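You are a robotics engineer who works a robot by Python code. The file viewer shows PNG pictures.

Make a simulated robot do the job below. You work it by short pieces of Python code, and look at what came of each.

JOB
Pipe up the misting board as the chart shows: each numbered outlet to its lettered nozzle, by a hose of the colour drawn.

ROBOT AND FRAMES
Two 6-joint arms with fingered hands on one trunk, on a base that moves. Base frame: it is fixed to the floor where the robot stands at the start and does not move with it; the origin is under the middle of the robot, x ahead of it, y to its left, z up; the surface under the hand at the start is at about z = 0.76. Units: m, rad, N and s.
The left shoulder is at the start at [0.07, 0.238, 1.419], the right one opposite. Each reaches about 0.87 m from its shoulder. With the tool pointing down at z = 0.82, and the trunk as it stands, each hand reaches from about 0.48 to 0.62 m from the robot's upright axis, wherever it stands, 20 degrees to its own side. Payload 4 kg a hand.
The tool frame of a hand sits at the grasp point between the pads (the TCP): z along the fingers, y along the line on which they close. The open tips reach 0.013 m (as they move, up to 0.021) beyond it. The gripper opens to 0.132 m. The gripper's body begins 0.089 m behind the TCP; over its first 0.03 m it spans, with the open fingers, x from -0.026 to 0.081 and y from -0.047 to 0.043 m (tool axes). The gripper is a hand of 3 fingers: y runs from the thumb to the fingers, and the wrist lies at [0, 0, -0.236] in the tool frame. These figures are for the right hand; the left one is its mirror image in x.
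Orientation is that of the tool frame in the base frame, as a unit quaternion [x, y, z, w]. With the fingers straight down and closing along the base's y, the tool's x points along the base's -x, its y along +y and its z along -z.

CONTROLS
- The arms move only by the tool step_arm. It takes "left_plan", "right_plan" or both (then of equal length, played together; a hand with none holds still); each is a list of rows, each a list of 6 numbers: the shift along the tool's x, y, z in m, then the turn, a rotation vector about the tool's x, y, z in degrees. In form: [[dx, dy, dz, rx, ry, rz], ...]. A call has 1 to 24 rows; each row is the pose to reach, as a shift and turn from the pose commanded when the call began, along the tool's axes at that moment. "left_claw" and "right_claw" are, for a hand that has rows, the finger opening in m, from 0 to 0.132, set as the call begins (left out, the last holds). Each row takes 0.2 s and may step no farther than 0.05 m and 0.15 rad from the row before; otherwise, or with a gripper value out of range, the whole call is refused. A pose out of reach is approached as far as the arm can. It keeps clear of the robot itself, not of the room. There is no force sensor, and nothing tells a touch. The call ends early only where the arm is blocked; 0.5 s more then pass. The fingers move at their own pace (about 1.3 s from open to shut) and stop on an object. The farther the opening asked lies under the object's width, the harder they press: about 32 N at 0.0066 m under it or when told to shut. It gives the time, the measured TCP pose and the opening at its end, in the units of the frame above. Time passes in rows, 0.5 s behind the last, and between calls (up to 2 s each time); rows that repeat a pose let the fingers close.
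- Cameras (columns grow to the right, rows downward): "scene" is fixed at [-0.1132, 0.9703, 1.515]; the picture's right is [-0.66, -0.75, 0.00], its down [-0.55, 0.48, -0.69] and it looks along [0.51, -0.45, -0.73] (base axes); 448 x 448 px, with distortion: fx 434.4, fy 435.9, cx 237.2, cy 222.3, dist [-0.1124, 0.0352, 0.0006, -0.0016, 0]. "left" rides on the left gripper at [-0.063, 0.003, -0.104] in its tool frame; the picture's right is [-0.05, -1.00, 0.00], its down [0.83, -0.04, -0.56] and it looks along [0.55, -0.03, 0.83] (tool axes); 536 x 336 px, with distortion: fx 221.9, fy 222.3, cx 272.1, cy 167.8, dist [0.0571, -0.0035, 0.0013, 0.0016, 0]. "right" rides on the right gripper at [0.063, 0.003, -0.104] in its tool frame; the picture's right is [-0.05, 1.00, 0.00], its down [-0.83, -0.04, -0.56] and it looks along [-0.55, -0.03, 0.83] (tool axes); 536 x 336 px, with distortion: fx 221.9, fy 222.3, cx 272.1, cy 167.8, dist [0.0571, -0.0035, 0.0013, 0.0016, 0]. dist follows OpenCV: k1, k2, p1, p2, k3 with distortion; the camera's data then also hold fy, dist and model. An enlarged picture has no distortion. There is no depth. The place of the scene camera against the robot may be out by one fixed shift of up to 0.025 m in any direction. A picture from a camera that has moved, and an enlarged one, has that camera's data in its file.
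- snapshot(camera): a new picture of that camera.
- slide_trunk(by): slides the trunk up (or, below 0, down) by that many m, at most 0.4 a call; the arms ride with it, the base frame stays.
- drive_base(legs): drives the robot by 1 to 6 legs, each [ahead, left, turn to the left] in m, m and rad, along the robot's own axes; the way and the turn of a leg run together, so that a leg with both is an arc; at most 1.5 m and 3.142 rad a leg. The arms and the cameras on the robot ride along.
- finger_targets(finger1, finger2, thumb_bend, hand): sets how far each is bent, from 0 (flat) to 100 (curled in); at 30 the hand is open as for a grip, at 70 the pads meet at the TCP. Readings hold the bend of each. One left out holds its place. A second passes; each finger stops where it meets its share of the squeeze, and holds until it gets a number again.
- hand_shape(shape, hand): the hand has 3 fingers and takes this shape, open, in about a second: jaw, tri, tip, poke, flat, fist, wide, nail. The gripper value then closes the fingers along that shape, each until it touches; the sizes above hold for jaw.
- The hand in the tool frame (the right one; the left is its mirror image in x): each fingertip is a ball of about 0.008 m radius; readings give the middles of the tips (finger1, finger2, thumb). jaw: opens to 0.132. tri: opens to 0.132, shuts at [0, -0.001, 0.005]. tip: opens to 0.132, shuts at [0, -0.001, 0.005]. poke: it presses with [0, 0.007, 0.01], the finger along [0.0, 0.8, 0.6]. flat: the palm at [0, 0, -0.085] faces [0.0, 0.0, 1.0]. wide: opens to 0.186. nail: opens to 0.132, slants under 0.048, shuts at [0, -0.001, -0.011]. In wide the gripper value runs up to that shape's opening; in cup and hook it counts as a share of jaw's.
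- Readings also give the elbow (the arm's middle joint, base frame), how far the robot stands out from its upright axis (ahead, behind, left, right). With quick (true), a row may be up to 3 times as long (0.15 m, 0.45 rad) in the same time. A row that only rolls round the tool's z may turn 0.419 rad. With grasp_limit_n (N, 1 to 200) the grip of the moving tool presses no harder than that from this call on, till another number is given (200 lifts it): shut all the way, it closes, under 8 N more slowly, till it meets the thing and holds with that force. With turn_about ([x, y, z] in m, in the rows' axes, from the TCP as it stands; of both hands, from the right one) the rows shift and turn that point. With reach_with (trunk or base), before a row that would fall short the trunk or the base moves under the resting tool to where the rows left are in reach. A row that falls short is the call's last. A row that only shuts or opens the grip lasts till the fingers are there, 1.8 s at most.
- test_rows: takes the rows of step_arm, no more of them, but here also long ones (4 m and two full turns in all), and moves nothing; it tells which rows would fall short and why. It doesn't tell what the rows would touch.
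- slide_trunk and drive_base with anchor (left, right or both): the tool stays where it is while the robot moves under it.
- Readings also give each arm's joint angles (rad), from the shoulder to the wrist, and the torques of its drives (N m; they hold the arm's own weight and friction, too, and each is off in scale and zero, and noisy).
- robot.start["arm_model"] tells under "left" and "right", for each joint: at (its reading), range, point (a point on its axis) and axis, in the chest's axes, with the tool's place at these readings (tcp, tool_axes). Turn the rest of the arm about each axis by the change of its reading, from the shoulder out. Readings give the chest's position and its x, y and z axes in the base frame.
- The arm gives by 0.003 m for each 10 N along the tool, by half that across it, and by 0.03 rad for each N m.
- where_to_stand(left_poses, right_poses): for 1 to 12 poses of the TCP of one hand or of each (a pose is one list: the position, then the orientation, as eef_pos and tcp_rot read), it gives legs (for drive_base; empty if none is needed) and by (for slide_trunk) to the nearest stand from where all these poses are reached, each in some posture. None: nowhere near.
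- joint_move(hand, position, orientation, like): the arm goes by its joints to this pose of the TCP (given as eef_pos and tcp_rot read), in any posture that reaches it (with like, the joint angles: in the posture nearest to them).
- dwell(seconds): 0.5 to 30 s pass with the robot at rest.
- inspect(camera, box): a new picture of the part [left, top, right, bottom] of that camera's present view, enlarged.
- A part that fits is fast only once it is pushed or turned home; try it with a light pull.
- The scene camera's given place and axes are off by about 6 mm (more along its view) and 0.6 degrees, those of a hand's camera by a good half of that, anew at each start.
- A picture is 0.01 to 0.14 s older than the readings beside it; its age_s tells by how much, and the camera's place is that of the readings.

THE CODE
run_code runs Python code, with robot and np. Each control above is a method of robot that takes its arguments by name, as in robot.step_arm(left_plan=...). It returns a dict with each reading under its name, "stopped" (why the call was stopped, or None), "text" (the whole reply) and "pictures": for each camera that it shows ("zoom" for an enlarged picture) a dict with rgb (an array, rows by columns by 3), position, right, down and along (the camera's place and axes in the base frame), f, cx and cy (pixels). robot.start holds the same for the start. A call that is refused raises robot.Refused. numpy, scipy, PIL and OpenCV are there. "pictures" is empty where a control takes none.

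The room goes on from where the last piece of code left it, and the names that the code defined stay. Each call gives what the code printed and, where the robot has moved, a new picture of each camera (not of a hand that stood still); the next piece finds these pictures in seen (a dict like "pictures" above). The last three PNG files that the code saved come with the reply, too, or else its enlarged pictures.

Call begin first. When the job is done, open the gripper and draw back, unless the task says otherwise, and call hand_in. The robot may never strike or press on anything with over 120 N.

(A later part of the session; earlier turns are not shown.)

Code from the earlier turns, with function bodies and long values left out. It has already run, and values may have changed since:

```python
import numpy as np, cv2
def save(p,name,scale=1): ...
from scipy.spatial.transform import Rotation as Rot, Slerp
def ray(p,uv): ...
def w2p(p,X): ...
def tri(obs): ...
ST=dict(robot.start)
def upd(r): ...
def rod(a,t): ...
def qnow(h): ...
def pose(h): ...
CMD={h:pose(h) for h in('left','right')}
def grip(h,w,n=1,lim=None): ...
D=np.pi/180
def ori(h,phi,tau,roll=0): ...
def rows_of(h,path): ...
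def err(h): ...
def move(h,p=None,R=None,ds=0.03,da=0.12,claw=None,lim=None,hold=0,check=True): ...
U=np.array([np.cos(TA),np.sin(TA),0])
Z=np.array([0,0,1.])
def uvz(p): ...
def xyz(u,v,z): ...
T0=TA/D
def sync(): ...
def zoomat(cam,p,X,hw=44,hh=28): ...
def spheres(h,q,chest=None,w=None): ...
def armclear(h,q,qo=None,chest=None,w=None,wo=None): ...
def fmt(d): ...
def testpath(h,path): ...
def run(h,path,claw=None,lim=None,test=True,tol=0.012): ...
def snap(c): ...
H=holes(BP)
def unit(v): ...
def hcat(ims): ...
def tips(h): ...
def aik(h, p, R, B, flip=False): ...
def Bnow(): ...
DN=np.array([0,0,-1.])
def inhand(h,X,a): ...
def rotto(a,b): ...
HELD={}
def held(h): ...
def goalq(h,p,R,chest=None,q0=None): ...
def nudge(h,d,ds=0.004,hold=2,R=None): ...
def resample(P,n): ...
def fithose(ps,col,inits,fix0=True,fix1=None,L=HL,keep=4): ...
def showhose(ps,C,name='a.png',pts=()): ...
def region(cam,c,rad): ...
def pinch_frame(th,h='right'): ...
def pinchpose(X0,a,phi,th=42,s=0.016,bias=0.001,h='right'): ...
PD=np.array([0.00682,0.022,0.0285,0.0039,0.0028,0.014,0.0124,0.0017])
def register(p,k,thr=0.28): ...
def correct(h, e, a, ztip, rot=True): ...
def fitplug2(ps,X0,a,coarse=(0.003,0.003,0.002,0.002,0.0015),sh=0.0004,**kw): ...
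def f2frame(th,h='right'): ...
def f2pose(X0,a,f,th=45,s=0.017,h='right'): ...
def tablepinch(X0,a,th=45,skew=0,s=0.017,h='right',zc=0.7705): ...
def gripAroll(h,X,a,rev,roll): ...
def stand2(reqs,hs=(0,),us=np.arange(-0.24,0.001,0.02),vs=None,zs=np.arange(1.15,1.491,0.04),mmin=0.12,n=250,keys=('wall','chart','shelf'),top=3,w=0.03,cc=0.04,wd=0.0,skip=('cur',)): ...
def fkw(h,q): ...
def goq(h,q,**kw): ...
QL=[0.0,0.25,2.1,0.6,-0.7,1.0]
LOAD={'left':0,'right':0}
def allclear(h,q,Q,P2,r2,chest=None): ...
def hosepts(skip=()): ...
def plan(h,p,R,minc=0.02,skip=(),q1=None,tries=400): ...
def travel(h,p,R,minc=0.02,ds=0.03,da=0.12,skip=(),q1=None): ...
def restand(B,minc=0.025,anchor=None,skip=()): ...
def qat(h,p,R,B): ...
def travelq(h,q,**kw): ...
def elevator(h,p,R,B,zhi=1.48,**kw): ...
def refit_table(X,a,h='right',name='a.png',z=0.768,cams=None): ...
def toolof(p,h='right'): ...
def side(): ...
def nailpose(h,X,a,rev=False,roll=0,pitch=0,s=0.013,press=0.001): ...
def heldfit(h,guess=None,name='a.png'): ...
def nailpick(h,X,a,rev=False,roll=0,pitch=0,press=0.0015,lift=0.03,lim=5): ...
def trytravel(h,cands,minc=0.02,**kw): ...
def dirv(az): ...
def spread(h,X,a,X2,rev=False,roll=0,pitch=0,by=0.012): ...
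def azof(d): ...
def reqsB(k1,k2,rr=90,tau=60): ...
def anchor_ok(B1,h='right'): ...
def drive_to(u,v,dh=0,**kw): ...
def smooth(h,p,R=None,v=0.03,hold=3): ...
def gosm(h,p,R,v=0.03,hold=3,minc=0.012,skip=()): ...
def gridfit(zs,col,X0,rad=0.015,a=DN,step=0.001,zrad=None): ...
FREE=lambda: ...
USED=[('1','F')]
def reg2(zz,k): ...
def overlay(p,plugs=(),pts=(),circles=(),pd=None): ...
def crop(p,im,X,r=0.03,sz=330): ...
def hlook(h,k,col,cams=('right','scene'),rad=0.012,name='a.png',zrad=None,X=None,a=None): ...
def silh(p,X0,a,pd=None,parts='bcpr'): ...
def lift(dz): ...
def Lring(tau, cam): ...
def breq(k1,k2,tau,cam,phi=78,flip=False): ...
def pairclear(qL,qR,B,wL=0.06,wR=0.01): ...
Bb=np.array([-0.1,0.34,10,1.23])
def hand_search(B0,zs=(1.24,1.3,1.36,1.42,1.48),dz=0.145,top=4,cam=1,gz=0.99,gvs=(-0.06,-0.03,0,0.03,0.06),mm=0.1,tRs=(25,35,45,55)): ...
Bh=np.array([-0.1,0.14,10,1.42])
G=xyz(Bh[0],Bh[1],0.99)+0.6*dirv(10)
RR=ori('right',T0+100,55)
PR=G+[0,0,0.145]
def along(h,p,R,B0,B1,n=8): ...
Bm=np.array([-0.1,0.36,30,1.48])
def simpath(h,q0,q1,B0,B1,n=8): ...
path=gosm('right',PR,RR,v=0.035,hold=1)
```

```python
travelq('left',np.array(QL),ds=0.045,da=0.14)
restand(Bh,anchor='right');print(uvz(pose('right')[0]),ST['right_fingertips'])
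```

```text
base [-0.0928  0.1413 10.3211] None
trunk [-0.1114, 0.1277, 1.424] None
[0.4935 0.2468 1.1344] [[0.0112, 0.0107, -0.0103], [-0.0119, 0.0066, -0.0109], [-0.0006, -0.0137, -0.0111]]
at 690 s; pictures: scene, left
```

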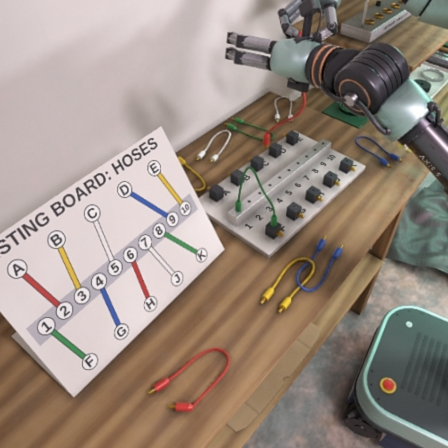

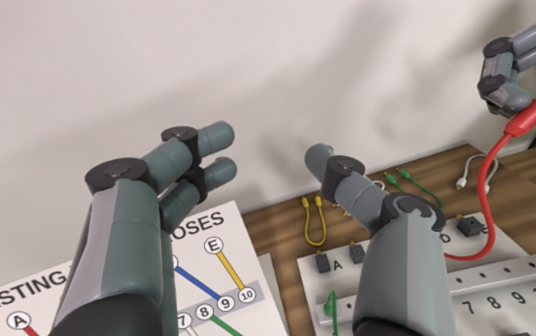

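```python
RL=ori('left',T0+10-75,70);fL=unit(RL[:,2]*[1,1,0])
pre=G-0.08*fL+[0,0,0.01];print(aik('left',pre,RL,Bnow()),fmt(allclear('left',goalq('left',pre,RL),hosepts(),*spheres('right',qnow('right')))))
grip('left',0.07,n=1);travel('left',pre,RL,ds=0.04,da=0.14)
def hangfit(col,h='right',cams=('left','scene'),tail=None,name='a.png'):
    P,R=pose(h);c=P-[0,0,0.13];ps=[z for z in(region(cm,c,0.15) for cm in cams) if z is not None]
    t0=P+R@np.array([0,0,0.008]) if tail is None else tail;s=np.linspace(0,1,17)[:,None];inits=[]
    for az in range(0,360,45):
        for az2 in(None,0,90,180,270):
            e=0 if az2 is None else 0.04*dirv(az2)
            inits.append(resample(t0-s*0.21*Z+np.sin(np.pi*s)**2*0.04*dirv(az)+s*e,17))
    C,cost=fithose(ps,col,inits,fix0=False,keep=3);print('cost',round(cost,1),np.round([uvz(x) for x in C[::2]],3).tolist())
    if name:showhose(ps,C,name)
    return C
C=hangfit('red')
```

```text
(array([[ 0.3348,  0.1069,  1.1607,  1.3303, -1.3453,  0.0037]]), array([0.5925])) {'table': 0.219, 'board': 0.176, 'wall': 0.306, 'shelf': 0.464, 'chart': 0.147, 'other': 0.124, 'hose': 0.067}
cost 22.5 [[0.49, 0.255, 1.157], [0.479, 0.278, 1.141], [0.47, 0.289, 1.115], [0.466, 0.286, 1.085], [0.458, 0.278, 1.058], [0.447, 0.278, 1.03], [0.453, 0.285, 1.002], [0.471, 0.28, 0.98], [0.486, 0.26, 0.964]]
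at 694 s; pictures: scene, left, a.png
```

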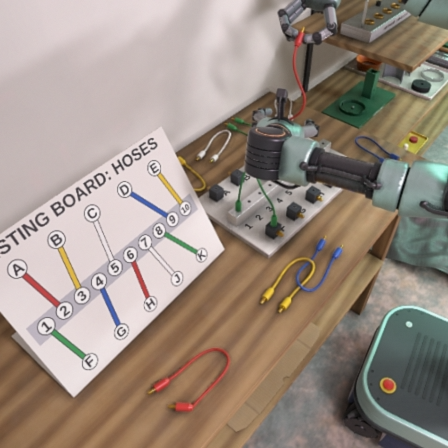

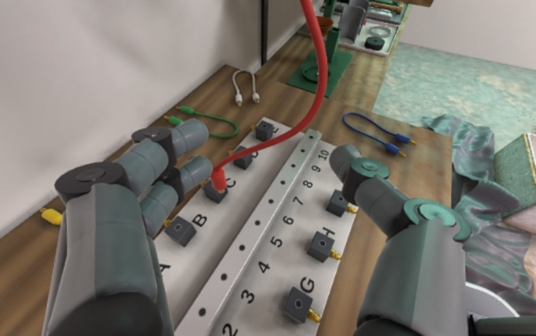

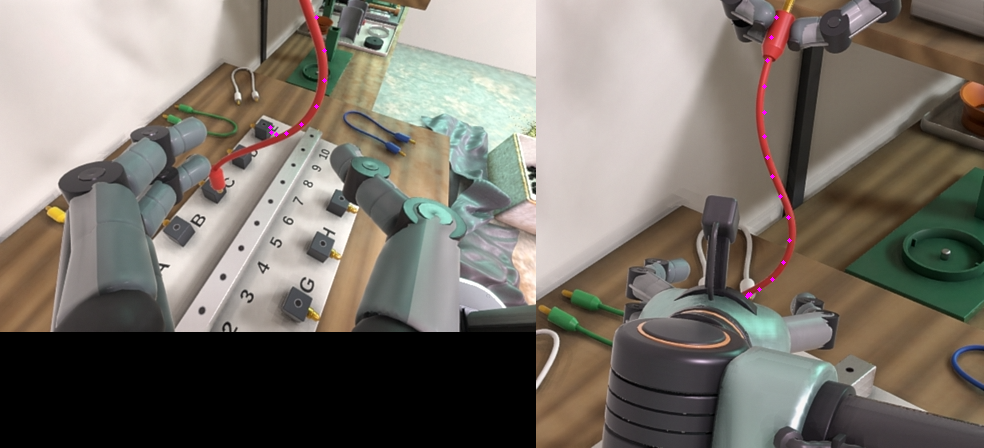

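```python
Gc=xyz(0.462,0.28,0.992);PL=Gc+0.03*RL[:,2]
print(np.round(RL.T@(Gc-pose('left')[0]),3),fmt(armclear('left',goalq('left',PL,RL))))
y=RL[:,1];move('left',CMD['left'][0]+y*((PL-CMD['left'][0])@y),ds=0.02)
move('left',PL,ds=0.015,hold=1)
```

```text
[-0.005 -0.01   0.034] {'table': 0.201, 'board': 0.158, 'wall': 0.284, 'shelf': 0.395, 'chart': 0.154, 'other': 0.076}
at 696 s; pictures: scene, left
```

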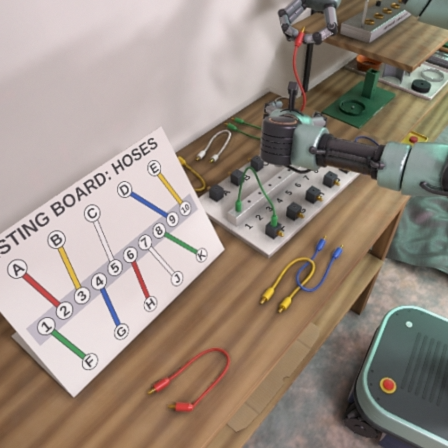

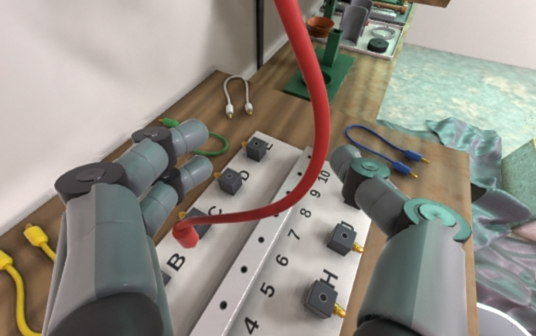

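```python
grip('left',0.0,n=3);print(ST['left_fingertips'])
f=dirv(10);l=dirv(100)
RL2=RL@rod([0,0,1],90*D);sg=1
if (-RL2[:,0]@f)>0: RL2=RL@rod([0,0,1],-90*D);sg=-1
cx=-RL2[:,0];print(uvz(cx),uvz(RL2[:,1]),sg)
Gr=CMD['left'][0]-0.025*RL[:,2]
def both(pathL,pathR):
    for i in range(0,len(pathL),24):
        kw=dict(left_plan=rows_of('left',pathL[i:i+24]),right_plan=rows_of('right',pathR[i:i+24]))
        for h,pt in(('left',pathL),('right',pathR)):
            t=testpath(h,pt[i:i+24])
            if t: raise RuntimeError('test '+h+t[:200])
        r=upd(robot.step_arm(**kw));CMD['left']=pathL[i:i+24][-1];CMD['right']=pathR[i:i+24][-1]
        if r['stopped'] or 'short' in r['text']: print(r['text'][:800]);sync();raise RuntimeError('stopped')
P0,R0=CMD['right'];d0=P0-Gr;d1=0.11*cx+[0,0,0.03]-0.03*l;n=16;pL=[];pR=[];cl=[]
for t in np.linspace(0,1,n+1)[1:]:
    d=unit(unit(d0)*(1-t)+unit(d1)*t)*(np.linalg.norm(d0)*(1-t)+np.linalg.norm(d1)*t)
    pR.append((Gr+d,R0));pL.append((CMD['left'][0],RL@rod([0,0,1],sg*90*D*t)))
    qL,mL=aik('left',*pL[-1],Bnow());qR,mR=aik('right',*pR[-1],Bnow());cl.append((pairclear(qL[0],qR[0],Bnow(),0.0),mL[0],mR[0]))
print(np.round(np.min(cl,0),3),uvz(d0),uvz(d1))
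assert np.min(cl,0)[0]>0.015 and np.min(cl,0)[1:].min()>0.03
both(pL,pR)
```

```text
[[-0.0123, 0.0037, 0.0036], [0.0128, 0.004, 0.0048], [0.0006, -0.0021, 0.0035]]
[-0.9063 -0.4226  0.    ] [ 0.1445 -0.31    0.9397] 1
[0.065 0.384 0.196] [ 0.0295 -0.0289  0.1441] [-0.0945 -0.076   0.03  ]
at 704 s; pictures: scene, right, left
```

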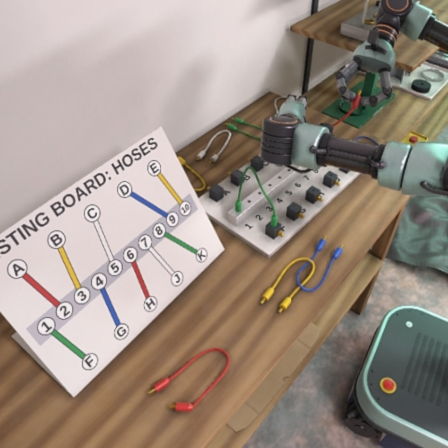

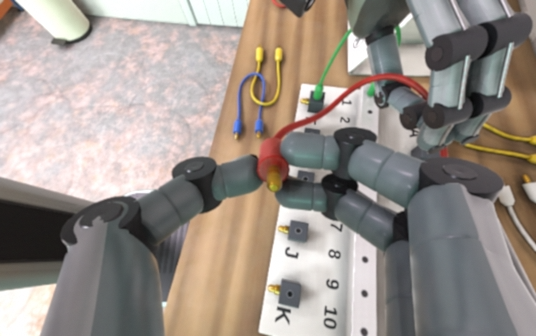

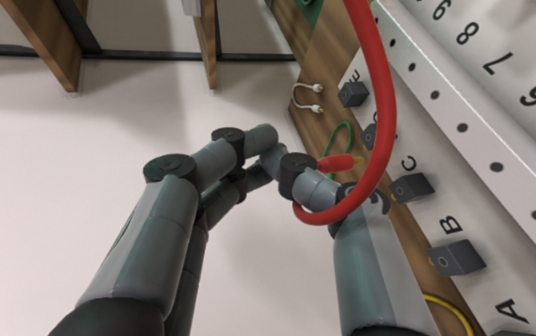

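```python
p1=Gr+0.075*cx-0.03*l+[0,0,-0.06];qR,mR=aik('right',p1,R0,Bnow());print(mR,pairclear(qnow('left'),qR[0],Bnow(),0.0,0.04))
smooth('right',p1,v=0.025,hold=1)
grip('right',0.04,n=4);LOAD['right']=0
smooth('right',p1-0.07*unit(R0[:,2]*[1,1,0])+[0,0,0.02],v=0.03,hold=3)
```

```text
[0.208] 0.031139588061759697
at 714 s; pictures: scene, right
```

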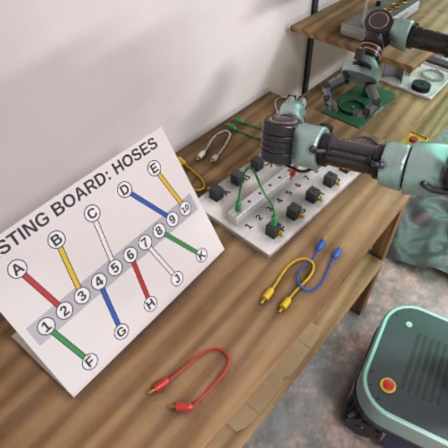

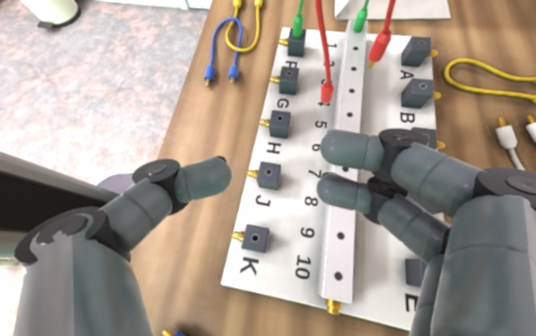

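```python
def plugs_in(col,c,cams,rad=0.05,zrad=0.06,name='a.png',a=DN):
    zs=[z for z in(region(cm,c,max(rad,zrad)+0.03) for cm in cams) if z is not None]
    Xg,sc=gridfit(zs,col,c,rad,step=0.002,zrad=zrad,a=a);return Xg,sc
pr=snap('right');pl2=snap('left');psn=snap('scene')
Xl,_=tri([(pr,(327,93)),(psn,(293,174))]);Yl,_2=tri([(pr,(379,46)),(pl2,(338,162))]);print(uvz(Xl),_,uvz(Yl),_2,uvz(pose('left')[0]),uvz(tips('left')[2]))
save(hcat([pl2['rgb'],pr['rgb']]),'a.png')
```

```text
[0.4509 0.2832 0.8394] [0.0014435802021632404, 0.0014435802021632092] [0.4782 0.2548 0.9315] [0.004898224259297757, 0.0048982242592976065] [0.4754 0.2533 0.9795] [0.4761 0.2507 0.9752]
at 716 s; pictures: a.png
```

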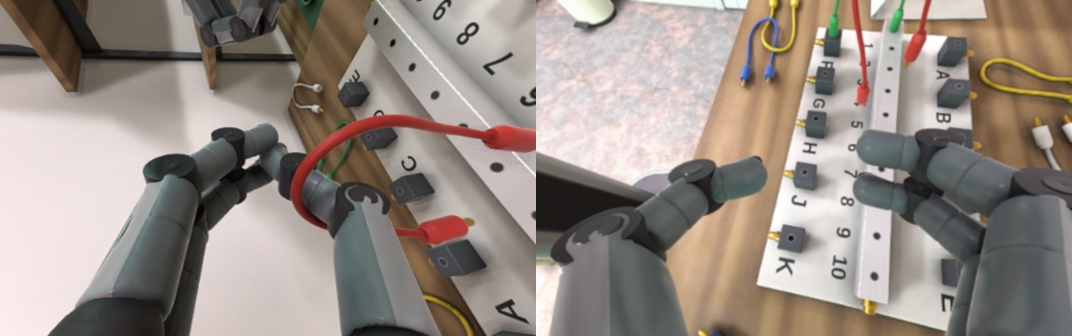

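```python
Xl,_=tri([(pr,(327,93)),(pl2,(515,138))]);Yl,_2=tri([(pr,(379,46)),(pl2,(447,230))]);print(uvz(Xl),_,uvz(Yl),_2)
RLf=Lring(42,-1);print(uvz(RLf[:,1]))
PLf=xyz(0.50,0.335,1.01)
print(aik('left',PLf,RLf,Bnow()),along('left',PLf,RLf,Bnow(),np.r_[Bb[:3],Bnow()[3]]),along('left',PLf,RLf,np.r_[Bb[:3],Bnow()[3]],Bb))
for z in(1.19,1.23,1.27,1.31):
    B=np.r_[Bb[:3],z];print(z,[np.round(aik(h,p,R,B)[1][0],2) for h,p,R,_ in breq('2','A',42,-1)],np.round(aik('left',PLf,RLf,B)[1],2))
```

```text
[0.4496 0.2776 0.8456] [0.0020090928386391044, 0.0020090928386390827] [0.493  0.3118 0.8783] [0.001860590018469942, 0.0018605900184699522]
[ 0.     -0.7431  0.6691]
(array([[ 0.8629,  0.0028,  0.6335,  0.7219, -1.6366, -1.7564]]), array([0.1708])) [ 0.17  0.21  0.23  0.24  0.23  0.19  0.06 -0.05] [-0.05 -0.11 -0.15 -0.18 -0.2  -0.2  -0.2  -0.18]
1.19 [np.float64(0.28), np.float64(0.45), np.float64(0.23), np.float64(0.19)] [-0.14]
1.23 [np.float64(0.27), np.float64(0.34), np.float64(0.23), np.float64(0.24)] [-0.18]
1.27 [np.float64(0.27), np.float64(0.2), np.float64(0.14), np.float64(0.23)] [-0.2]
1.31 [np.float64(0.29), np.float64(-9.0), np.float64(-0.05), np.float64(0.14)] [-0.2]
at 716 s; pictures: none, as the robot has not moved
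```

```python
def Lring(tau,cam,az=-90):
    for r in(90,-90):
        R=ori('left',T0+az,tau,r)
        if (-R[:,0]@U)*cam>0:return R
REST=np.array([0,-0.024,-0.038])
def breq(k1,k2,tau,cam,phi=78,az=-90):
    m=(H[k1]+H[k2])/2;RL=Lring(tau,cam,az);o=RL@(REST*[1,-cam,1])
    return [('right',*pinchpose(H[k1],DN,T0+phi,45),False),('right',*pinchpose(H[k2],DN,T0+phi,45),False),('left',m+xyz(0,-0.005,0.135)-o,RL,False),('left',m+xyz(0,-0.02,0.19)-o,RL,False)]
for tau in(45,55):
  for phi in(78,90):
    o=stand2(breq('2','A',tau,-1,phi),hs=(0,5,10,15),us=np.arange(-0.16,-0.01,0.02),vs=np.arange(0.2,0.46,0.01),top=1,mmin=0.08,cc=0.03)
    print(tau,phi,[(np.round(x[0],2),x[1],x[2],np.round(x[3],2)) for x in o])
```

```text
45 78 [(array([-0.12,  0.37,  5.  ,  1.15]), 0.25, {'wall': 0.178, 'chart': 0.038, 'shelf': 0.332, 'hose': 0.013, 'arm': 0.073}, array([ 0.57, -0.12,  1.4 ,  0.64, -1.66, -2.13]))]
45 90 [(array([-0.1 ,  0.33, 10.  ,  1.15]), 0.2, {'wall': 0.155, 'chart': 0.037, 'shelf': 0.308, 'hose': 0.016, 'arm': 0.065}, array([ 0.58, -0.08,  1.4 ,  0.71, -1.75, -2.21]))]
55 78 [(array([-0.12,  0.36,  5.  ,  1.15]), 0.26, {'wall': 0.178, 'chart': 0.023, 'shelf': 0.331, 'hose': 0.013, 'arm': 0.075}, array([ 0.58, -0.14,  1.39,  0.61, -1.66, -2.13]))]
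55 90 [(array([-0.1 ,  0.34, 10.  ,  1.15]), 0.25, {'wall': 0.155, 'chart': 0.022, 'shelf': 0.312, 'hose': 0.016, 'arm': 0.063}, array([ 0.57, -0.06,  1.41,  0.73, -1.75, -2.21]))]
at 716 s; pictures: none, as the robot has not moved
```

```python
Bb=np.array([-0.12,0.365,5,1.18]);RLf=Lring(45,-1);PLf=xyz(0.52,0.385,1.0)-RLf@REST
print(uvz(PLf),aik('left',PLf,RLf,Bnow())[1],along('left',PLf,RLf,Bnow(),np.r_[Bnow()[:3],1.28]),along('left',PLf,RLf,np.r_[Bnow()[:3],1.28],np.r_[Bb[:3],1.28]),along('left',PLf,RLf,np.r_[Bb[:3],1.28],Bb))
pR_,RR_=pinchpose(xyz(0.49,0.37,0.85),DN,T0+78,45);fR=dirv(78);qR=qat('right',pR_-0.07*fR,RR_,Bb);print(qR,qnow('right'))
upd(robot.hand_shape(shape='jaw',hand='right'));grip('right',0.034,n=1)
travelq('right',qR,ds=0.04,da=0.14)
print(uvz(pose('right')[0]))
```

```text
[0.52   0.3412 0.9901] [-9.] [-9.   -9.   -9.    0.04  0.13  0.2   0.2   0.16] [0.16 0.17 0.19 0.21 0.25 0.28 0.29 0.19] [0.19 0.19 0.19 0.2  0.2  0.21 0.22 0.22]
[ 0.5172  0.1029  1.5402  0.8641 -1.7414 -2.0863] [ 0.271  0.096  1.276  1.052 -1.58  -0.033]
[0.5049 0.1287 1.1154]
at 727 s; pictures: scene, right
```

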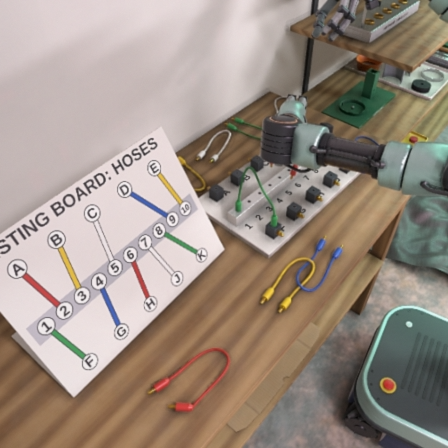

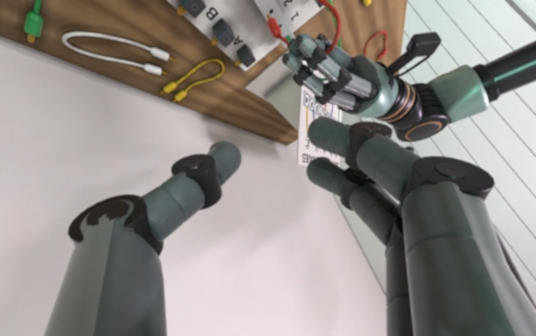

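```python
smooth('left',CMD['left'][0]+[0,0,0.02],hold=0)
print(along('left',*CMD['left'],Bnow(),np.r_[Bnow()[:3],1.29]))
restand(np.r_[Bnow()[:3],1.29],anchor='left')
path=gosm('left',PLf,RLf,v=0.02,hold=1);print(np.round([uvz(x[0]) for x in path[::4]],3));run('left',path)
restand(Bb,anchor='left');print(uvz(pose('left')[0]),uvz(pose('right')[0]),fmt(armclear('right',qnow('right'))))
```

```text
[0.36 0.35 0.34 0.33 0.33 0.34 0.35 0.36]
trunk [-0.1115, 0.1275, 1.2905] None
[[0.474 0.252 1.002]
 [0.506 0.279 0.979]
 [0.522 0.326 0.982]
 [0.52  0.341 0.99 ]]
base [-0.1195  0.3646  4.9353] None
trunk [-0.168, 0.3417, 1.1822] None
[0.5196 0.3391 0.9896] [0.4737 0.2968 0.87  ] {'table': 0.094, 'board': 0.051, 'wall': 0.288, 'shelf': 0.23, 'chart': 0.197, 'other': 0.081}
at 745 s; pictures: scene, right, left
```

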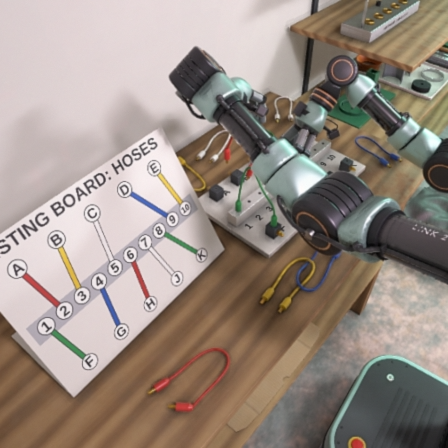

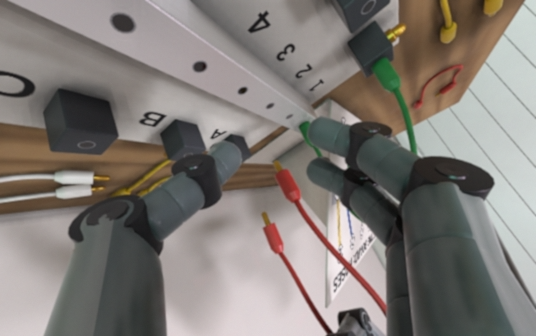

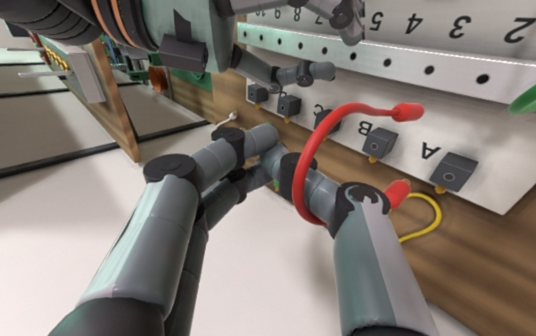

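```python
def hang(col,X0,cams=('right','left','scene'),rad=0.012,zrad=None,a=DN,name='a.png',step=0.001):
    zs=[z for z in(region(cm,X0-0.008*a,0.028+max(rad,zrad or 0)) for cm in cams) if z is not None]
    for z in zs:z['endon']=abs(unit(X0-z['position'])@a)>0.93
    Xg,sc=gridfit(zs,col,X0,rad,a=a,zrad=zrad,step=step)
    X,a,inl=fitplug2(zs,Xg,a,coarse=(0.003,0.002,0.0015),sh=0.0007,parts='bcprE');print('plug',np.round(uvz(X),4),np.round(uvz(a),3),round(sc,2),inl)
    if name: save(hcat([crop(p,overlay(p,[(X+p['off'],a)]),X-0.006*a,0.035,300) for p in zs]),name)
    return X,a
c,_=tri([(seen['right'],(288,185)),(seen['left'],(408,112))]);print(uvz(c),_)
X,a=hang('red',c+0.012*DN,cams=('right','left'),rad=0.008)
pp,R=pinchpose(X,DN,T0+78,45);print(aik('right',pp,R,Bnow()),fmt(armclear('right',goalq('right',pp,R))))
move('right',pp-0.04*fR,R,ds=0.015,hold=2)
X,a=hang('red',X,cams=('right','left'),rad=0.005,a=a)
```

```text
[0.5109 0.369  0.8752] [0.0005464735453960124, 0.0005464735453960267]
plug [0.5137 0.3719 0.8596] [ 0.144  0.177 -0.974] 1.12 ([(52, 57), (29, 33)], [[0.2, -2.2]])
(array([[ 0.6577, -0.0674,  1.3314,  0.6931, -1.6772, -2.1212]]), array([0.3228])) {'table': 0.103, 'board': 0.06, 'wall': 0.244, 'shelf': 0.311, 'chart': 0.112, 'other': -0.004}
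plug [0.513  0.3711 0.8594] [ 0.15   0.172 -0.974] 1.51 ([(53, 53), (29, 44)], [[0.5, -1.1]])
at 753 s; pictures: scene, right, a.png
```

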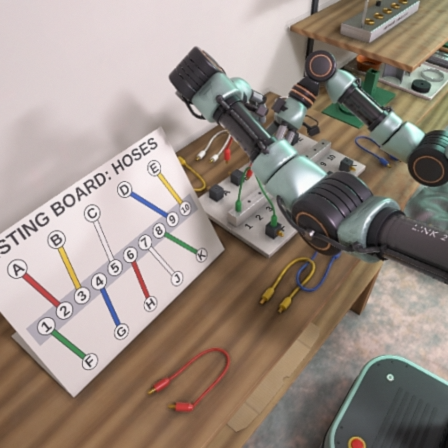

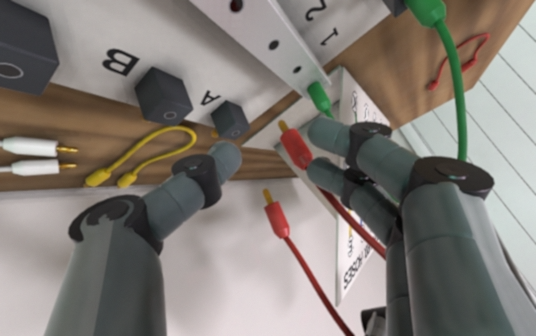

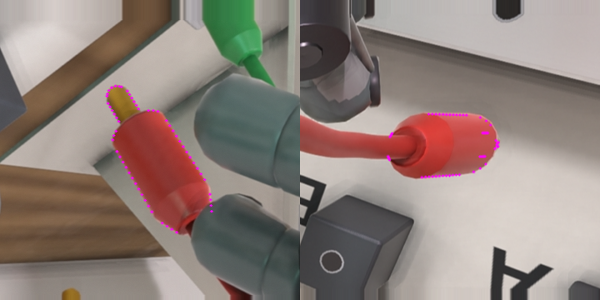

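```python
def pinch(col,X,a,phi=78,th=45,back=0.04,s=0.016):
    pp,R=pinchpose(X,a,T0+phi,th,s);f=dirv(phi)
    print('reach',np.round(aik('right',pp,R,Bnow())[1],2),'other',round(armclear('right',goalq('right',pp,R))['other'],3))
    move('right',pp-0.022*f,R,ds=0.012,hold=2)
    X,a=hang(col,X,cams=('right','left'),rad=0.004,a=a,name='b.png')
    pp,R=pinchpose(X,a,T0+phi,th,s);move('right',pp,R,ds=0.008,hold=2)
    grip('right',0.0,n=3,lim=10)
    X,a=hang(col,X,cams=('right','left'),rad=0.004,a=a);HELD['right']=inhand('right',X,a)
    print('in hand',np.round(inhand('right',X-s*a,a)[0]*1000,1),np.round(HELD['right'][1],2),'want',np.round(pinch_frame(th)[0],2),np.round(np.array(ST['right_fingertips'])[:,1]*1000,1))
    return X,a
X,a=pinch('red',X,a)
```

```text
reach [0.49] other 0.025
plug [0.5131 0.3714 0.8596] [ 0.144  0.168 -0.975] 1.4 ([(57, 57), (24, 39)], [[0.3, -1.4]])
plug [0.515  0.3714 0.8603] [ 0.205  0.204 -0.957] 0.92 ([(41, 49), (11, 14)], [[-0.9, 0.1]])
in hand [5.8 0.9 6.3] [ 0.55 -0.38  0.74] want [ 0.61 -0.36  0.71] [ 12.3   3.5 -13.4]
at 765 s; pictures: scene, right, b.png, a.png
```

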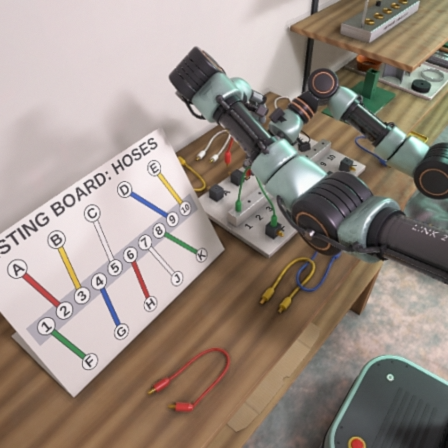

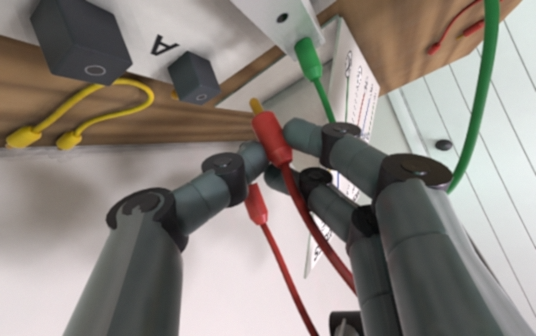

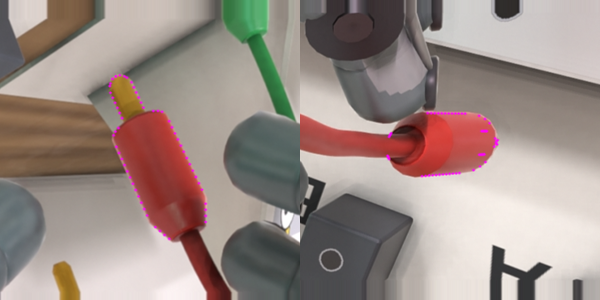

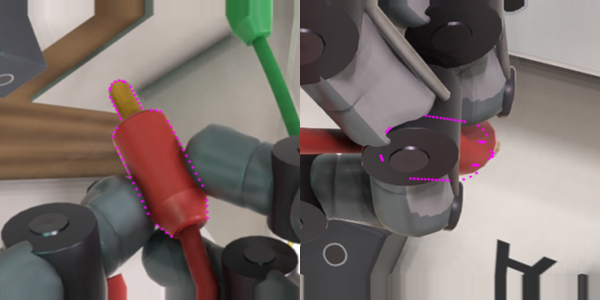

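```python
def both_to(pL,RL,pR,RR,v=0.012,hold=2):
    (a0,A0),(b0,B0)=CMD['left'],CMD['right'];rl=Rot.from_matrix(RL@A0.T).as_rotvec();rr=Rot.from_matrix(RR@B0.T).as_rotvec()
    n=int(max(np.linalg.norm(pL-a0)/v,np.linalg.norm(pR-b0)/v,np.linalg.norm(rl)/0.08,np.linalg.norm(rr)/0.08))+2;ts=np.r_[np.linspace(0,1,n+1)[1:],[1]*hold]
    L=[(a0+(pL-a0)*t,Rot.from_rotvec(rl*t).as_matrix()@A0) for t in ts];Rr=[(b0+(pR-b0)*t,Rot.from_rotvec(rr*t).as_matrix()@B0) for t in ts]
    c=min(armclear('right',goalq('right',*Rr[i]),goalq('left',*L[i]))['other'] for i in(n//2,n-1));print('pair',round(c,3),end=' ')
    assert c>-0.008;both(L,Rr)
def overpose(k,ztip=0.012):
    X,a=held('right');P,R=CMD['right'];R=rotto(a,DN)@R;return H[k]+[0,0,ztip+PD[5]]-R@HELD['right'][0]-err('right')[0],R
def ilook(k,cams=('right',),name='a.png',coarse=(0.002,0.0015)):
    h='right';X,a=held(h);c=(X-0.028*a+H[k]-[0,0,0.004])/2;zs=[];info=[];dreg=np.zeros(3)
    for cm in cams:
        p=snap(cm);uv=w2p(p,np.array([X-0.031*a,H[k]-[0,0,0.008],X+0.016*a]));hh=max(28,np.ptp(uv[:,1])/2+8,np.ptp(uv[:,0])/3.2+10)
        zz=zoomat(cm,p,c,37 if cm=='scene' else int(hh*1.6),int(hh))
        if zz is not None:
            p0=np.array(zz['position']);info.append(register(zz,k,0.4)[:2]);zs.append(zz)
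            if cm==h: dreg=zz['position']-p0
    X,a,inl=fitplug2(zs,X+dreg,a,coarse=coarse,sh=0.0002);e=X+PD[5]*a-H[k]
    print('tip-hole mm',np.round(uvz(e)*1000,2),'axis',np.round(uvz(a),3),inl[0],np.round(info,2).tolist())
    if name: save(hcat([crop(p,overlay(p,[(X+p['off'],a)],circles=[(H[k],0.0036)]),X+0.002*a,0.036,330) for p in zs]),name)
    HELD[h]=inhand(h,X-dreg,a);return e,a
X,a=hang('red',X,cams=('right',),rad=0.002,a=a,name=None);HELD['right']=inhand('right',X,a)
pR,RR=overpose('2');both_to(CMD['left'][0]+xyz(0.012,0.018,-0.04),CMD['left'][1],pR,RR)
e,a=ilook('2',('right','scene'))
```

```text
plug [0.5158 0.3733 0.8596] [ 0.203  0.184 -0.962] 1.65 ([(43, 50)], [])
pair 0.0 tip-hole mm [ 0.09 -0.64 13.44] axis [ 0.007  0.038 -0.999] [(40, 42), (20, 27)] [[0.82, 1.3], [1.2, 0.2]]
at 773 s; pictures: scene, right, left, a.png
```

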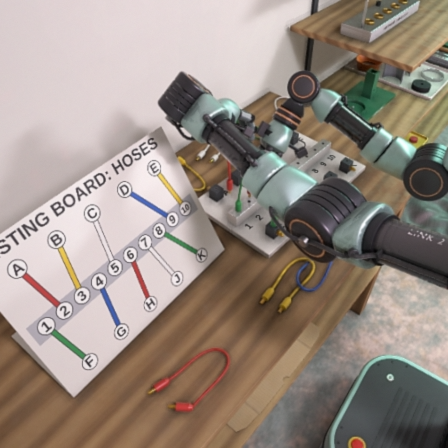

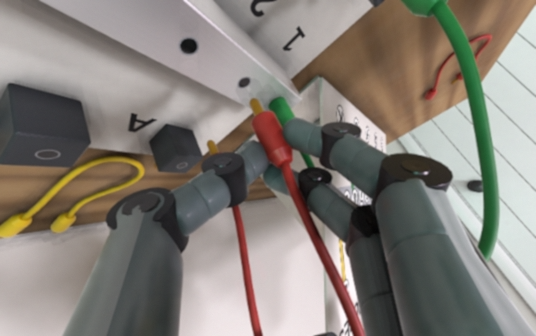

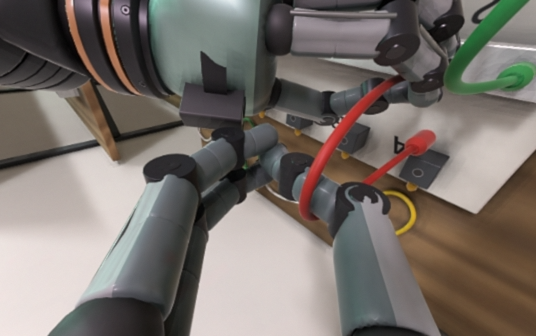

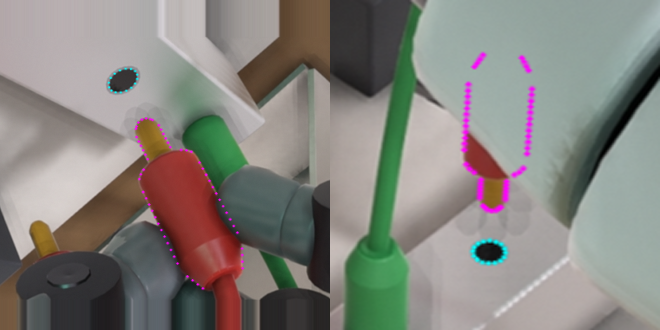

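```python
P,R=pose('right');o,v=ray(seen['left'],(213,105));o=R.T@(o-P);v=R.T@v;print([np.round(o+v*t,3) for t in(0.09,0.11,0.13,0.15)])
correct('right',e,a,0.004);e,a=ilook('2',('right','scene'))
```

```text
[array([-0.054,  0.028, -0.114]), array([-0.044,  0.011, -0.118]), array([-0.034, -0.006, -0.121]), array([-0.024, -0.022, -0.125])]
tip-hole mm [-0.18 -0.89  4.01] axis [-0.001 -0.002 -1.   ] [(41, 43), (23, 35)] [[0.75, 1.7], [1.14, 0.2]]
at 778 s; pictures: scene, right, a.png
```

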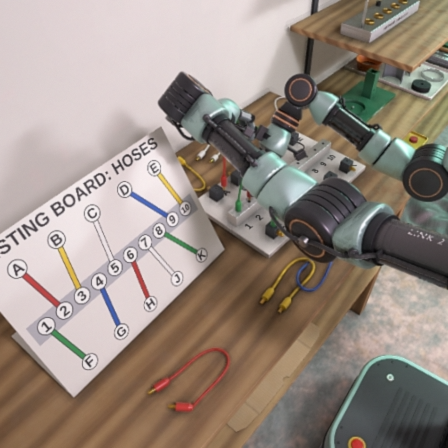

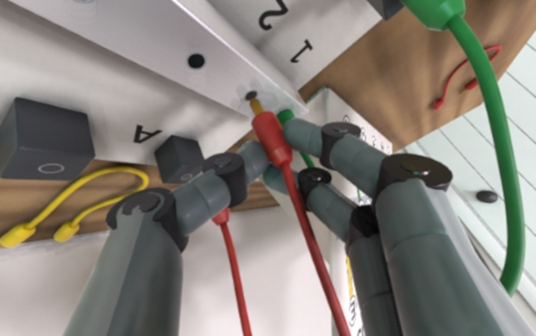

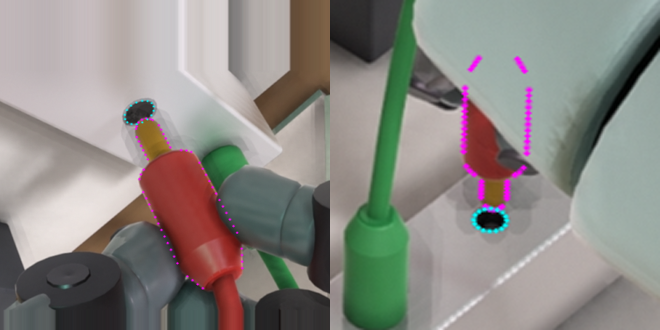

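```python
def inlook(k,h='right',X0=None,a0=None,nb=None):
    if X0 is None: X0,a0=held(h);X0=np.array([H[k][0],H[k][1],max(X0[2],H[k][2])])
    p=snap(h);dreg=np.zeros(3);tag='-'
    for kk in sorted([q for q in FREE() if q!=k],key=lambda q:np.linalg.norm(H[q]-H[k]))[:2]:
        zz=zoomat(h,p,H[kk],44,28)
        if zz is None: continue
        p0=np.array(zz['position']);r=register(zz,kk,0.5)
        if r[2]=='reg': dreg=zz['position']-p0;tag=kk;break
    uv=w2p(p,np.array([X0+[0,0,0.032],H[k]-[0,0,0.008]]));hh=max(28,np.ptp(uv[:,1])/2+8,np.ptp(uv[:,0])/3.2+10)
    zz=zoomat(h,p,X0+[0,0,0.01],int(hh*1.6),int(hh));zz['position']=np.array(zz['position'])+dreg
    X,a,inl=fitplug2([zz],X0,a0,parts='bcr',coarse=(0.003,0.002,0.0015))
    o=zz['position'];v=unit(X-o);A=np.stack([v,a],1);t=np.linalg.lstsq(A,H[k]-o,rcond=None)[0];Xc=o+t[0]*v
    im=crop(zz,overlay(zz,circles=[(H[k],0.0036),(H[k],0.0068)]),X0+[0,0,0.008],0.028,260)[::-1,::-1]
    Xh,ah=inhand(h,X-dreg,a)
    print(f'face {(Xc[2]-H[k][2])*1000:.1f} off {np.linalg.norm(Xc+t[1]*a-H[k])*1000:.1f} axis',np.round(uvz(a)[:2],2),inl[0],tag,'slip',np.round((Xh-HELD[h][0])@HELD[h][1]*1000,1),'err',np.round(uvz(err(h)[0])*1000,1),'tq',np.round(ST[h+'_joint torques'][:4],1))
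    return Xc[2]-H[k][2],a,im
ims=[];print(np.round(uvz(err('right')[0])*1000,1),ST['right_joint torques'][:4])
nudge('right',-e*[1,1,0]+[0,0,-0.002],ds=0.002,hold=1)
both_to(CMD['left'][0]+[0,0,-0.014],CMD['left'][1],CMD['right'][0]+[0,0,-0.008],CMD['right'][1],v=0.004,hold=1)
fz,a,im=inlook('2');ims.append(im);save(hcat(ims),'a.png')
```

```text
[ 1.9 -2.5  0.7] [16.23, -1.2, 1.22, 4.05]
pair -0.005 face 9.6 off 0.0 axis [0.01 0.01] [(24, 24)] 3 slip -1.5 err [ 2.3 -1.6  1.2] tq [14.8 -1.   1.2  2.7]
at 784 s; pictures: scene, right, left, a.png
```

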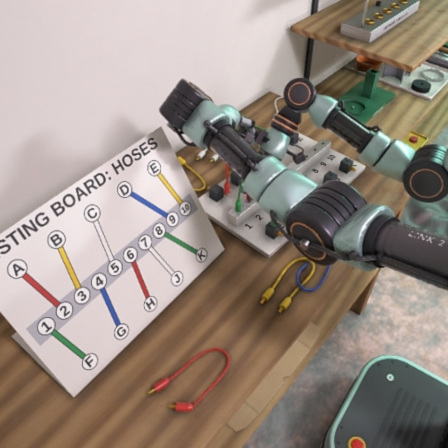

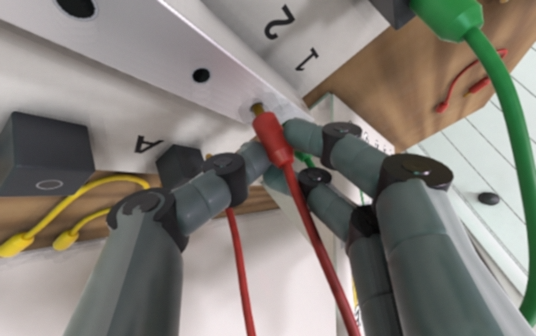

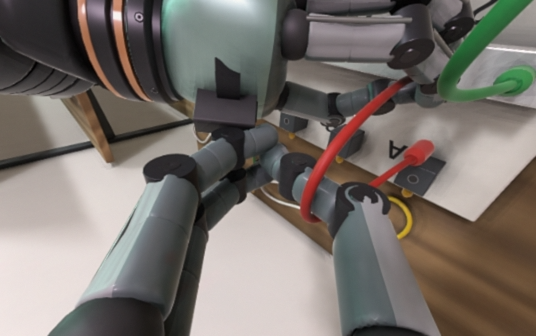

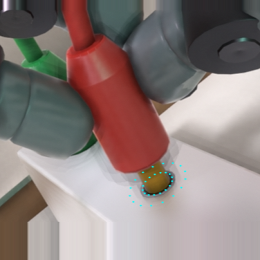

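```python
def push(k,nmax=7,first=0.004):
    ims=[];z0=CMD['right'][0][2];a=DN
    for i in range(nmax):
        nudge('right',np.r_[a[:2]*0.008,-(first if i==0 else 0.003)],ds=0.002,hold=1)
        if i==0: grip('right',0.0,n=2,lim=18)
        print(round((z0-CMD['right'][0][2])*1000),end=': ');fz,a,im=inlook(k,a0=None);ims.append(im)
        if fz<0.0009 or np.linalg.norm(a[:2])>0.2:break
    save(hcat(ims[-5:]),'a.png');return fz
nudge('left',xyz(0.008,0.008,0),ds=0.006,hold=0)
fz=push('2',nmax=6)
```

```text
4: face 6.5 off 0.1 axis [0.05 0.02] [(24, 24)] 3 slip -2.4 err [ 1.8 -1.4  1.8] tq [13.4 -0.3  0.8  3.2]
7: face 6.0 off 0.0 axis [0.05 0.04] [(21, 21)] 3 slip -3.7 err [ 1.2 -2.3  3.2] tq [11.9  1.   0.9  1.7]
10: face 5.1 off 0.0 axis [ 0.02 -0.01] [(21, 21)] 3 slip -4.4 err [ 2.5 -2.1  5.1] tq [11.3  0.5  0.9  0.9]
13: face 4.1 off 0.2 axis [0.02 0.01] [(21, 21)] 3 slip -3.4 err [ 2.1 -1.9  7.2] tq [ 9.9  0.9  0.8 -0.2]
16: face 0.8 off 0.1 axis [-0.01 -0.04] [(23, 23)] 3 slip -4.4 err [ 3.2 -2.5  6.3] tq [9.4 0.3 0.8 0.8]
at 802 s; pictures: scene, right, left, a.png
```

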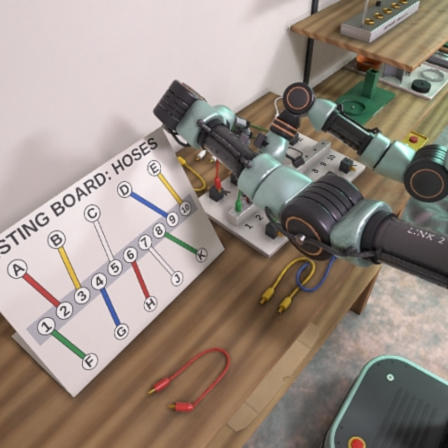

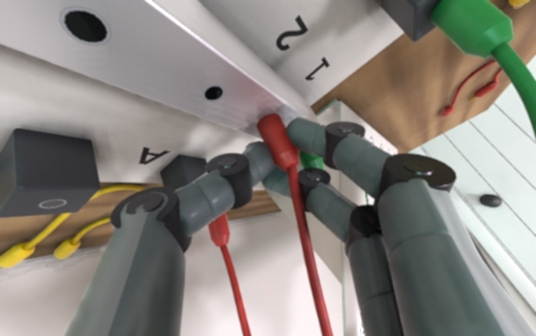

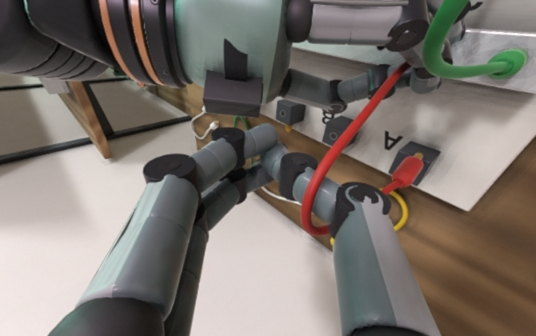

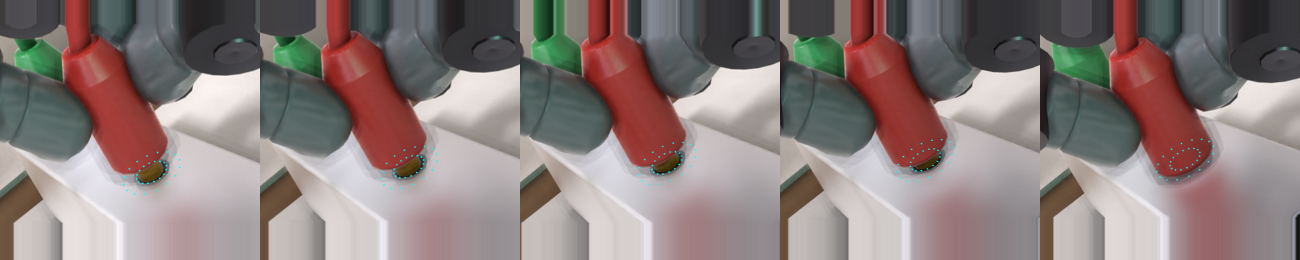

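```python
def finish(k,e0,phi=78):
    ims=[];nudge('right',[0,0,-0.002],ds=0.002,hold=1);fz,a,im=inlook(k);ims.append(im)
    up=max(0.003,err('right')[0][2]-e0[2]+0.002);nudge('right',[0,0,up+0.004],ds=0.003,hold=2);print('pull',end=' ');fp,a,im=inlook(k,X0=H[k],a0=DN);ims.append(im)
    nudge('right',[0,0,-0.002],ds=0.002,hold=0);grip('right',0.034,n=3,lim=10);f=dirv(phi)
    nudge('right',-0.03*f+[0,0,0.004],ds=0.01,hold=0);nudge('right',-0.02*f+[0,0,0.02],ds=0.015,hold=2)
    print('free',end=' ');ff,a,im=inlook(k,X0=H[k],a0=DN);ims.append(im);save(hcat(ims),'a.png');return ff
ff=finish('2',np.array([0,0,0.0007]))
```

```text
face -0.2 off 0.0 axis [-0.02 -0.09] [(16, 16)] 3 slip -5.5 err [ 2.7 -3.2  5.7] tq [ 9.1 -0.1  1.4  0.3]
pull face -0.2 off 0.0 axis [-0.02 -0.08] [(20, 21)] 3 slip -3.2 err [ 0.9 -1.8 -2.4] tq [17.9 -3.9  1.2  6.5]
free face 0.9 off 0.3 axis [0.02 0.1 ] [(38, 38)] 3 slip 20.3 err [ 1.1 -0.9  0.8] tq [16.2  0.5  1.1  3.9]
at 817 s; pictures: scene, right, a.png
```

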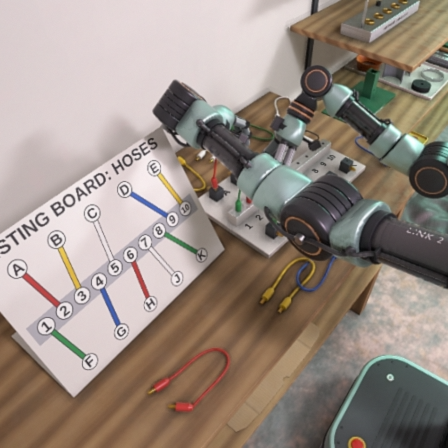

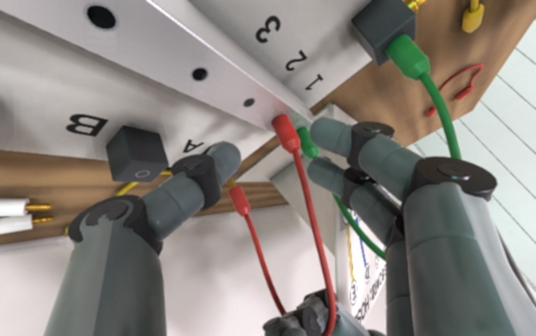

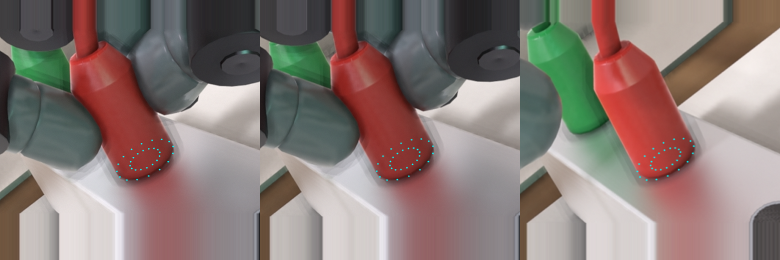

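```python
USED.append(('2',))
pl2=snap('left');c,_=tri([(seen['right'],(240,200)),(pl2,(405,175))]);print(uvz(c),_)
X,a=hang('red',c+0.012*DN,cams=('right','left'),rad=0.008)
pp,R=pinchpose(X,a,T0+78,45);q=goalq('right',pp,R);print(aik('right',pp,R,Bnow()),fmt(armclear('right',q)),uvz(pose('left')[0]),fmt(armclear('left',qnow('left'))))
```

```text
[0.5713 0.4162 0.8371] [0.0009936254758781762, 0.000993625475877997]
plug [0.5755 0.4183 0.8207] [-0.042 -0.133 -0.99 ] 1.12 ([(49, 52), (37, 52)], [[0.3, -0.3]])
(array([[ 1.0003, -0.1624,  0.6405,  0.5164, -1.4111, -2.2351]]), array([0.1764])) {'table': 0.064, 'board': 0.021, 'wall': 0.18, 'shelf': 0.353, 'chart': 0.068, 'other': -0.034} [0.5415 0.3681 0.9354] {'table': 0.161, 'board': 0.118, 'wall': 0.203, 'shelf': 0.519, 'chart': 0.034, 'other': 0.053}
at 820 s; pictures: a.png
```

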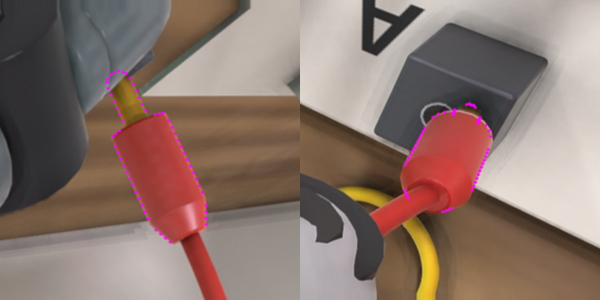

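```python
def hsph(h,p,R,w):
    sx=1 if h=='right' else -1;ty=w/2+0.006;ky=0.044+0.17*w;L=[]
    for x,s in((0.012,1),(-0.012,1),(0,-1)):
        for t in(0,0.33,0.66,1):L.append((x,s*(ty+(ky-ty)*t),0.005-0.047*t,0.0085+0.005*t))
        for t in(0.4,0.8):L.append((x,s*(ky+(0.033-ky)*t),-0.042-0.05*t,0.014))
    L+=[(0,0.02,-0.108,.027),(0,-0.02,-0.108,.027),(0,0,-0.145,.042),(0,0,-0.185,.046),(-0.033,0.008,-0.13,.015),(-0.033,-0.008,-0.13,.015),(0.066,0.008,-0.106,.016),(0.066,-0.008,-0.106,.016),(0.055,0,-0.14,.015),(0,0,-0.236,.066)]
    L=np.array(L);return p+(L[:,:3]*[sx,1,1])@R.T,L[:,3]
def hh(pL,RL,pR,RR,wL=0.0,wR=0.034):
    P,r=hsph('left',pL,RL,wL);P2,r2=hsph('right',pR,RR,wR);return float((np.linalg.norm(P[:,None]-P2[None],axis=2)-r[:,None]-r2[None]).min())
PLn,RLn=pose('left');rest=PLn+RLn@REST
for tau in(45,35):
  for dL in((0,0,0),(-0.01,0.02,0.01)):
    RLt=Lring(tau,-1);pLt=rest+xyz(*dL)-RLt@REST
    print(tau,dL,np.round(aik('left',pLt,RLt,Bnow())[1],2),{(th,phi):(round(hh(pLt,RLt,*pinchpose(X,DN,T0+phi,th)),3),round(float(aik('right',*pinchpose(X,DN,T0+phi,th),Bnow())[1][0]),2)) for th in(45,55) for phi in(78,90,100)})
```

```text
45 (0, 0, 0) [0.2] {(45, 78): (-0.023, 0.26), (45, 90): (-0.017, -9.0), (45, 100): (-0.008, -9.0), (55, 78): (-0.009, 0.26), (55, 90): (-0.003, -9.0), (55, 100): (0.002, -9.0)}
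45 (-0.01, 0.02, 0.01) [0.26] {(45, 78): (-0.001, 0.26), (45, 90): (0.004, -9.0), (45, 100): (0.008, -9.0), (55, 78): (0.01, 0.26), (55, 90): (0.014, -9.0), (55, 100): (0.018, -9.0)}
35 (0, 0, 0) [0.17] {(45, 78): (-0.024, 0.26), (45, 90): (-0.018, -9.0), (45, 100): (-0.008, -9.0), (55, 78): (-0.016, 0.26), (55, 90): (-0.009, -9.0), (55, 100): (-0.006, -9.0)}
35 (-0.01, 0.02, 0.01) [0.22] {(45, 78): (-0.007, 0.26), (45, 90): (-0.003, -9.0), (45, 100): (0.002, -9.0), (55, 78): (0.004, 0.26), (55, 90): (0.008, -9.0), (55, 100): (0.011, -9.0)}
at 820 s; pictures: none, as the robot has not moved
```

```python
nudge('left',xyz(-0.012,-0.004,0.016),ds=0.005,hold=5)
X,a=hang('red',X+xyz(-0.01,-0.004,0.014),cams=('right','left'),rad=0.014)
PLn,RLn=pose('left');print(uvz(PLn))
for th in(50,55,60):print(th,{phi:(round(hh(PLn,RLn,*pinchpose(X,a,T0+phi,th,0.015)),3),round(float(aik('right',*pinchpose(X,a,T0+phi,th,0.015),Bnow())[1][0]),2)) for phi in(70,78,86,94)})
```

```text
plug [0.5796 0.4154 0.8514] [-0.133 -0.147 -0.98 ] 0.95 ([(36, 48), (13, 20)], [[1.3, -1.8]])
[0.5277 0.363  0.9498]
50 {70: (-0.019, 0.3), 78: (-0.01, 0.04), 86: (-0.0, -9.0), 94: (0.004, -9.0)}
55 {70: (-0.02, 0.35), 78: (-0.01, 0.11), 86: (-0.002, -9.0), 94: (0.004, -9.0)}
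60 {70: (-0.023, 0.39), 78: (-0.01, 0.15), 86: (-0.001, -9.0), 94: (0.006, -9.0)}
at 826 s; pictures: scene, left, a.png
```

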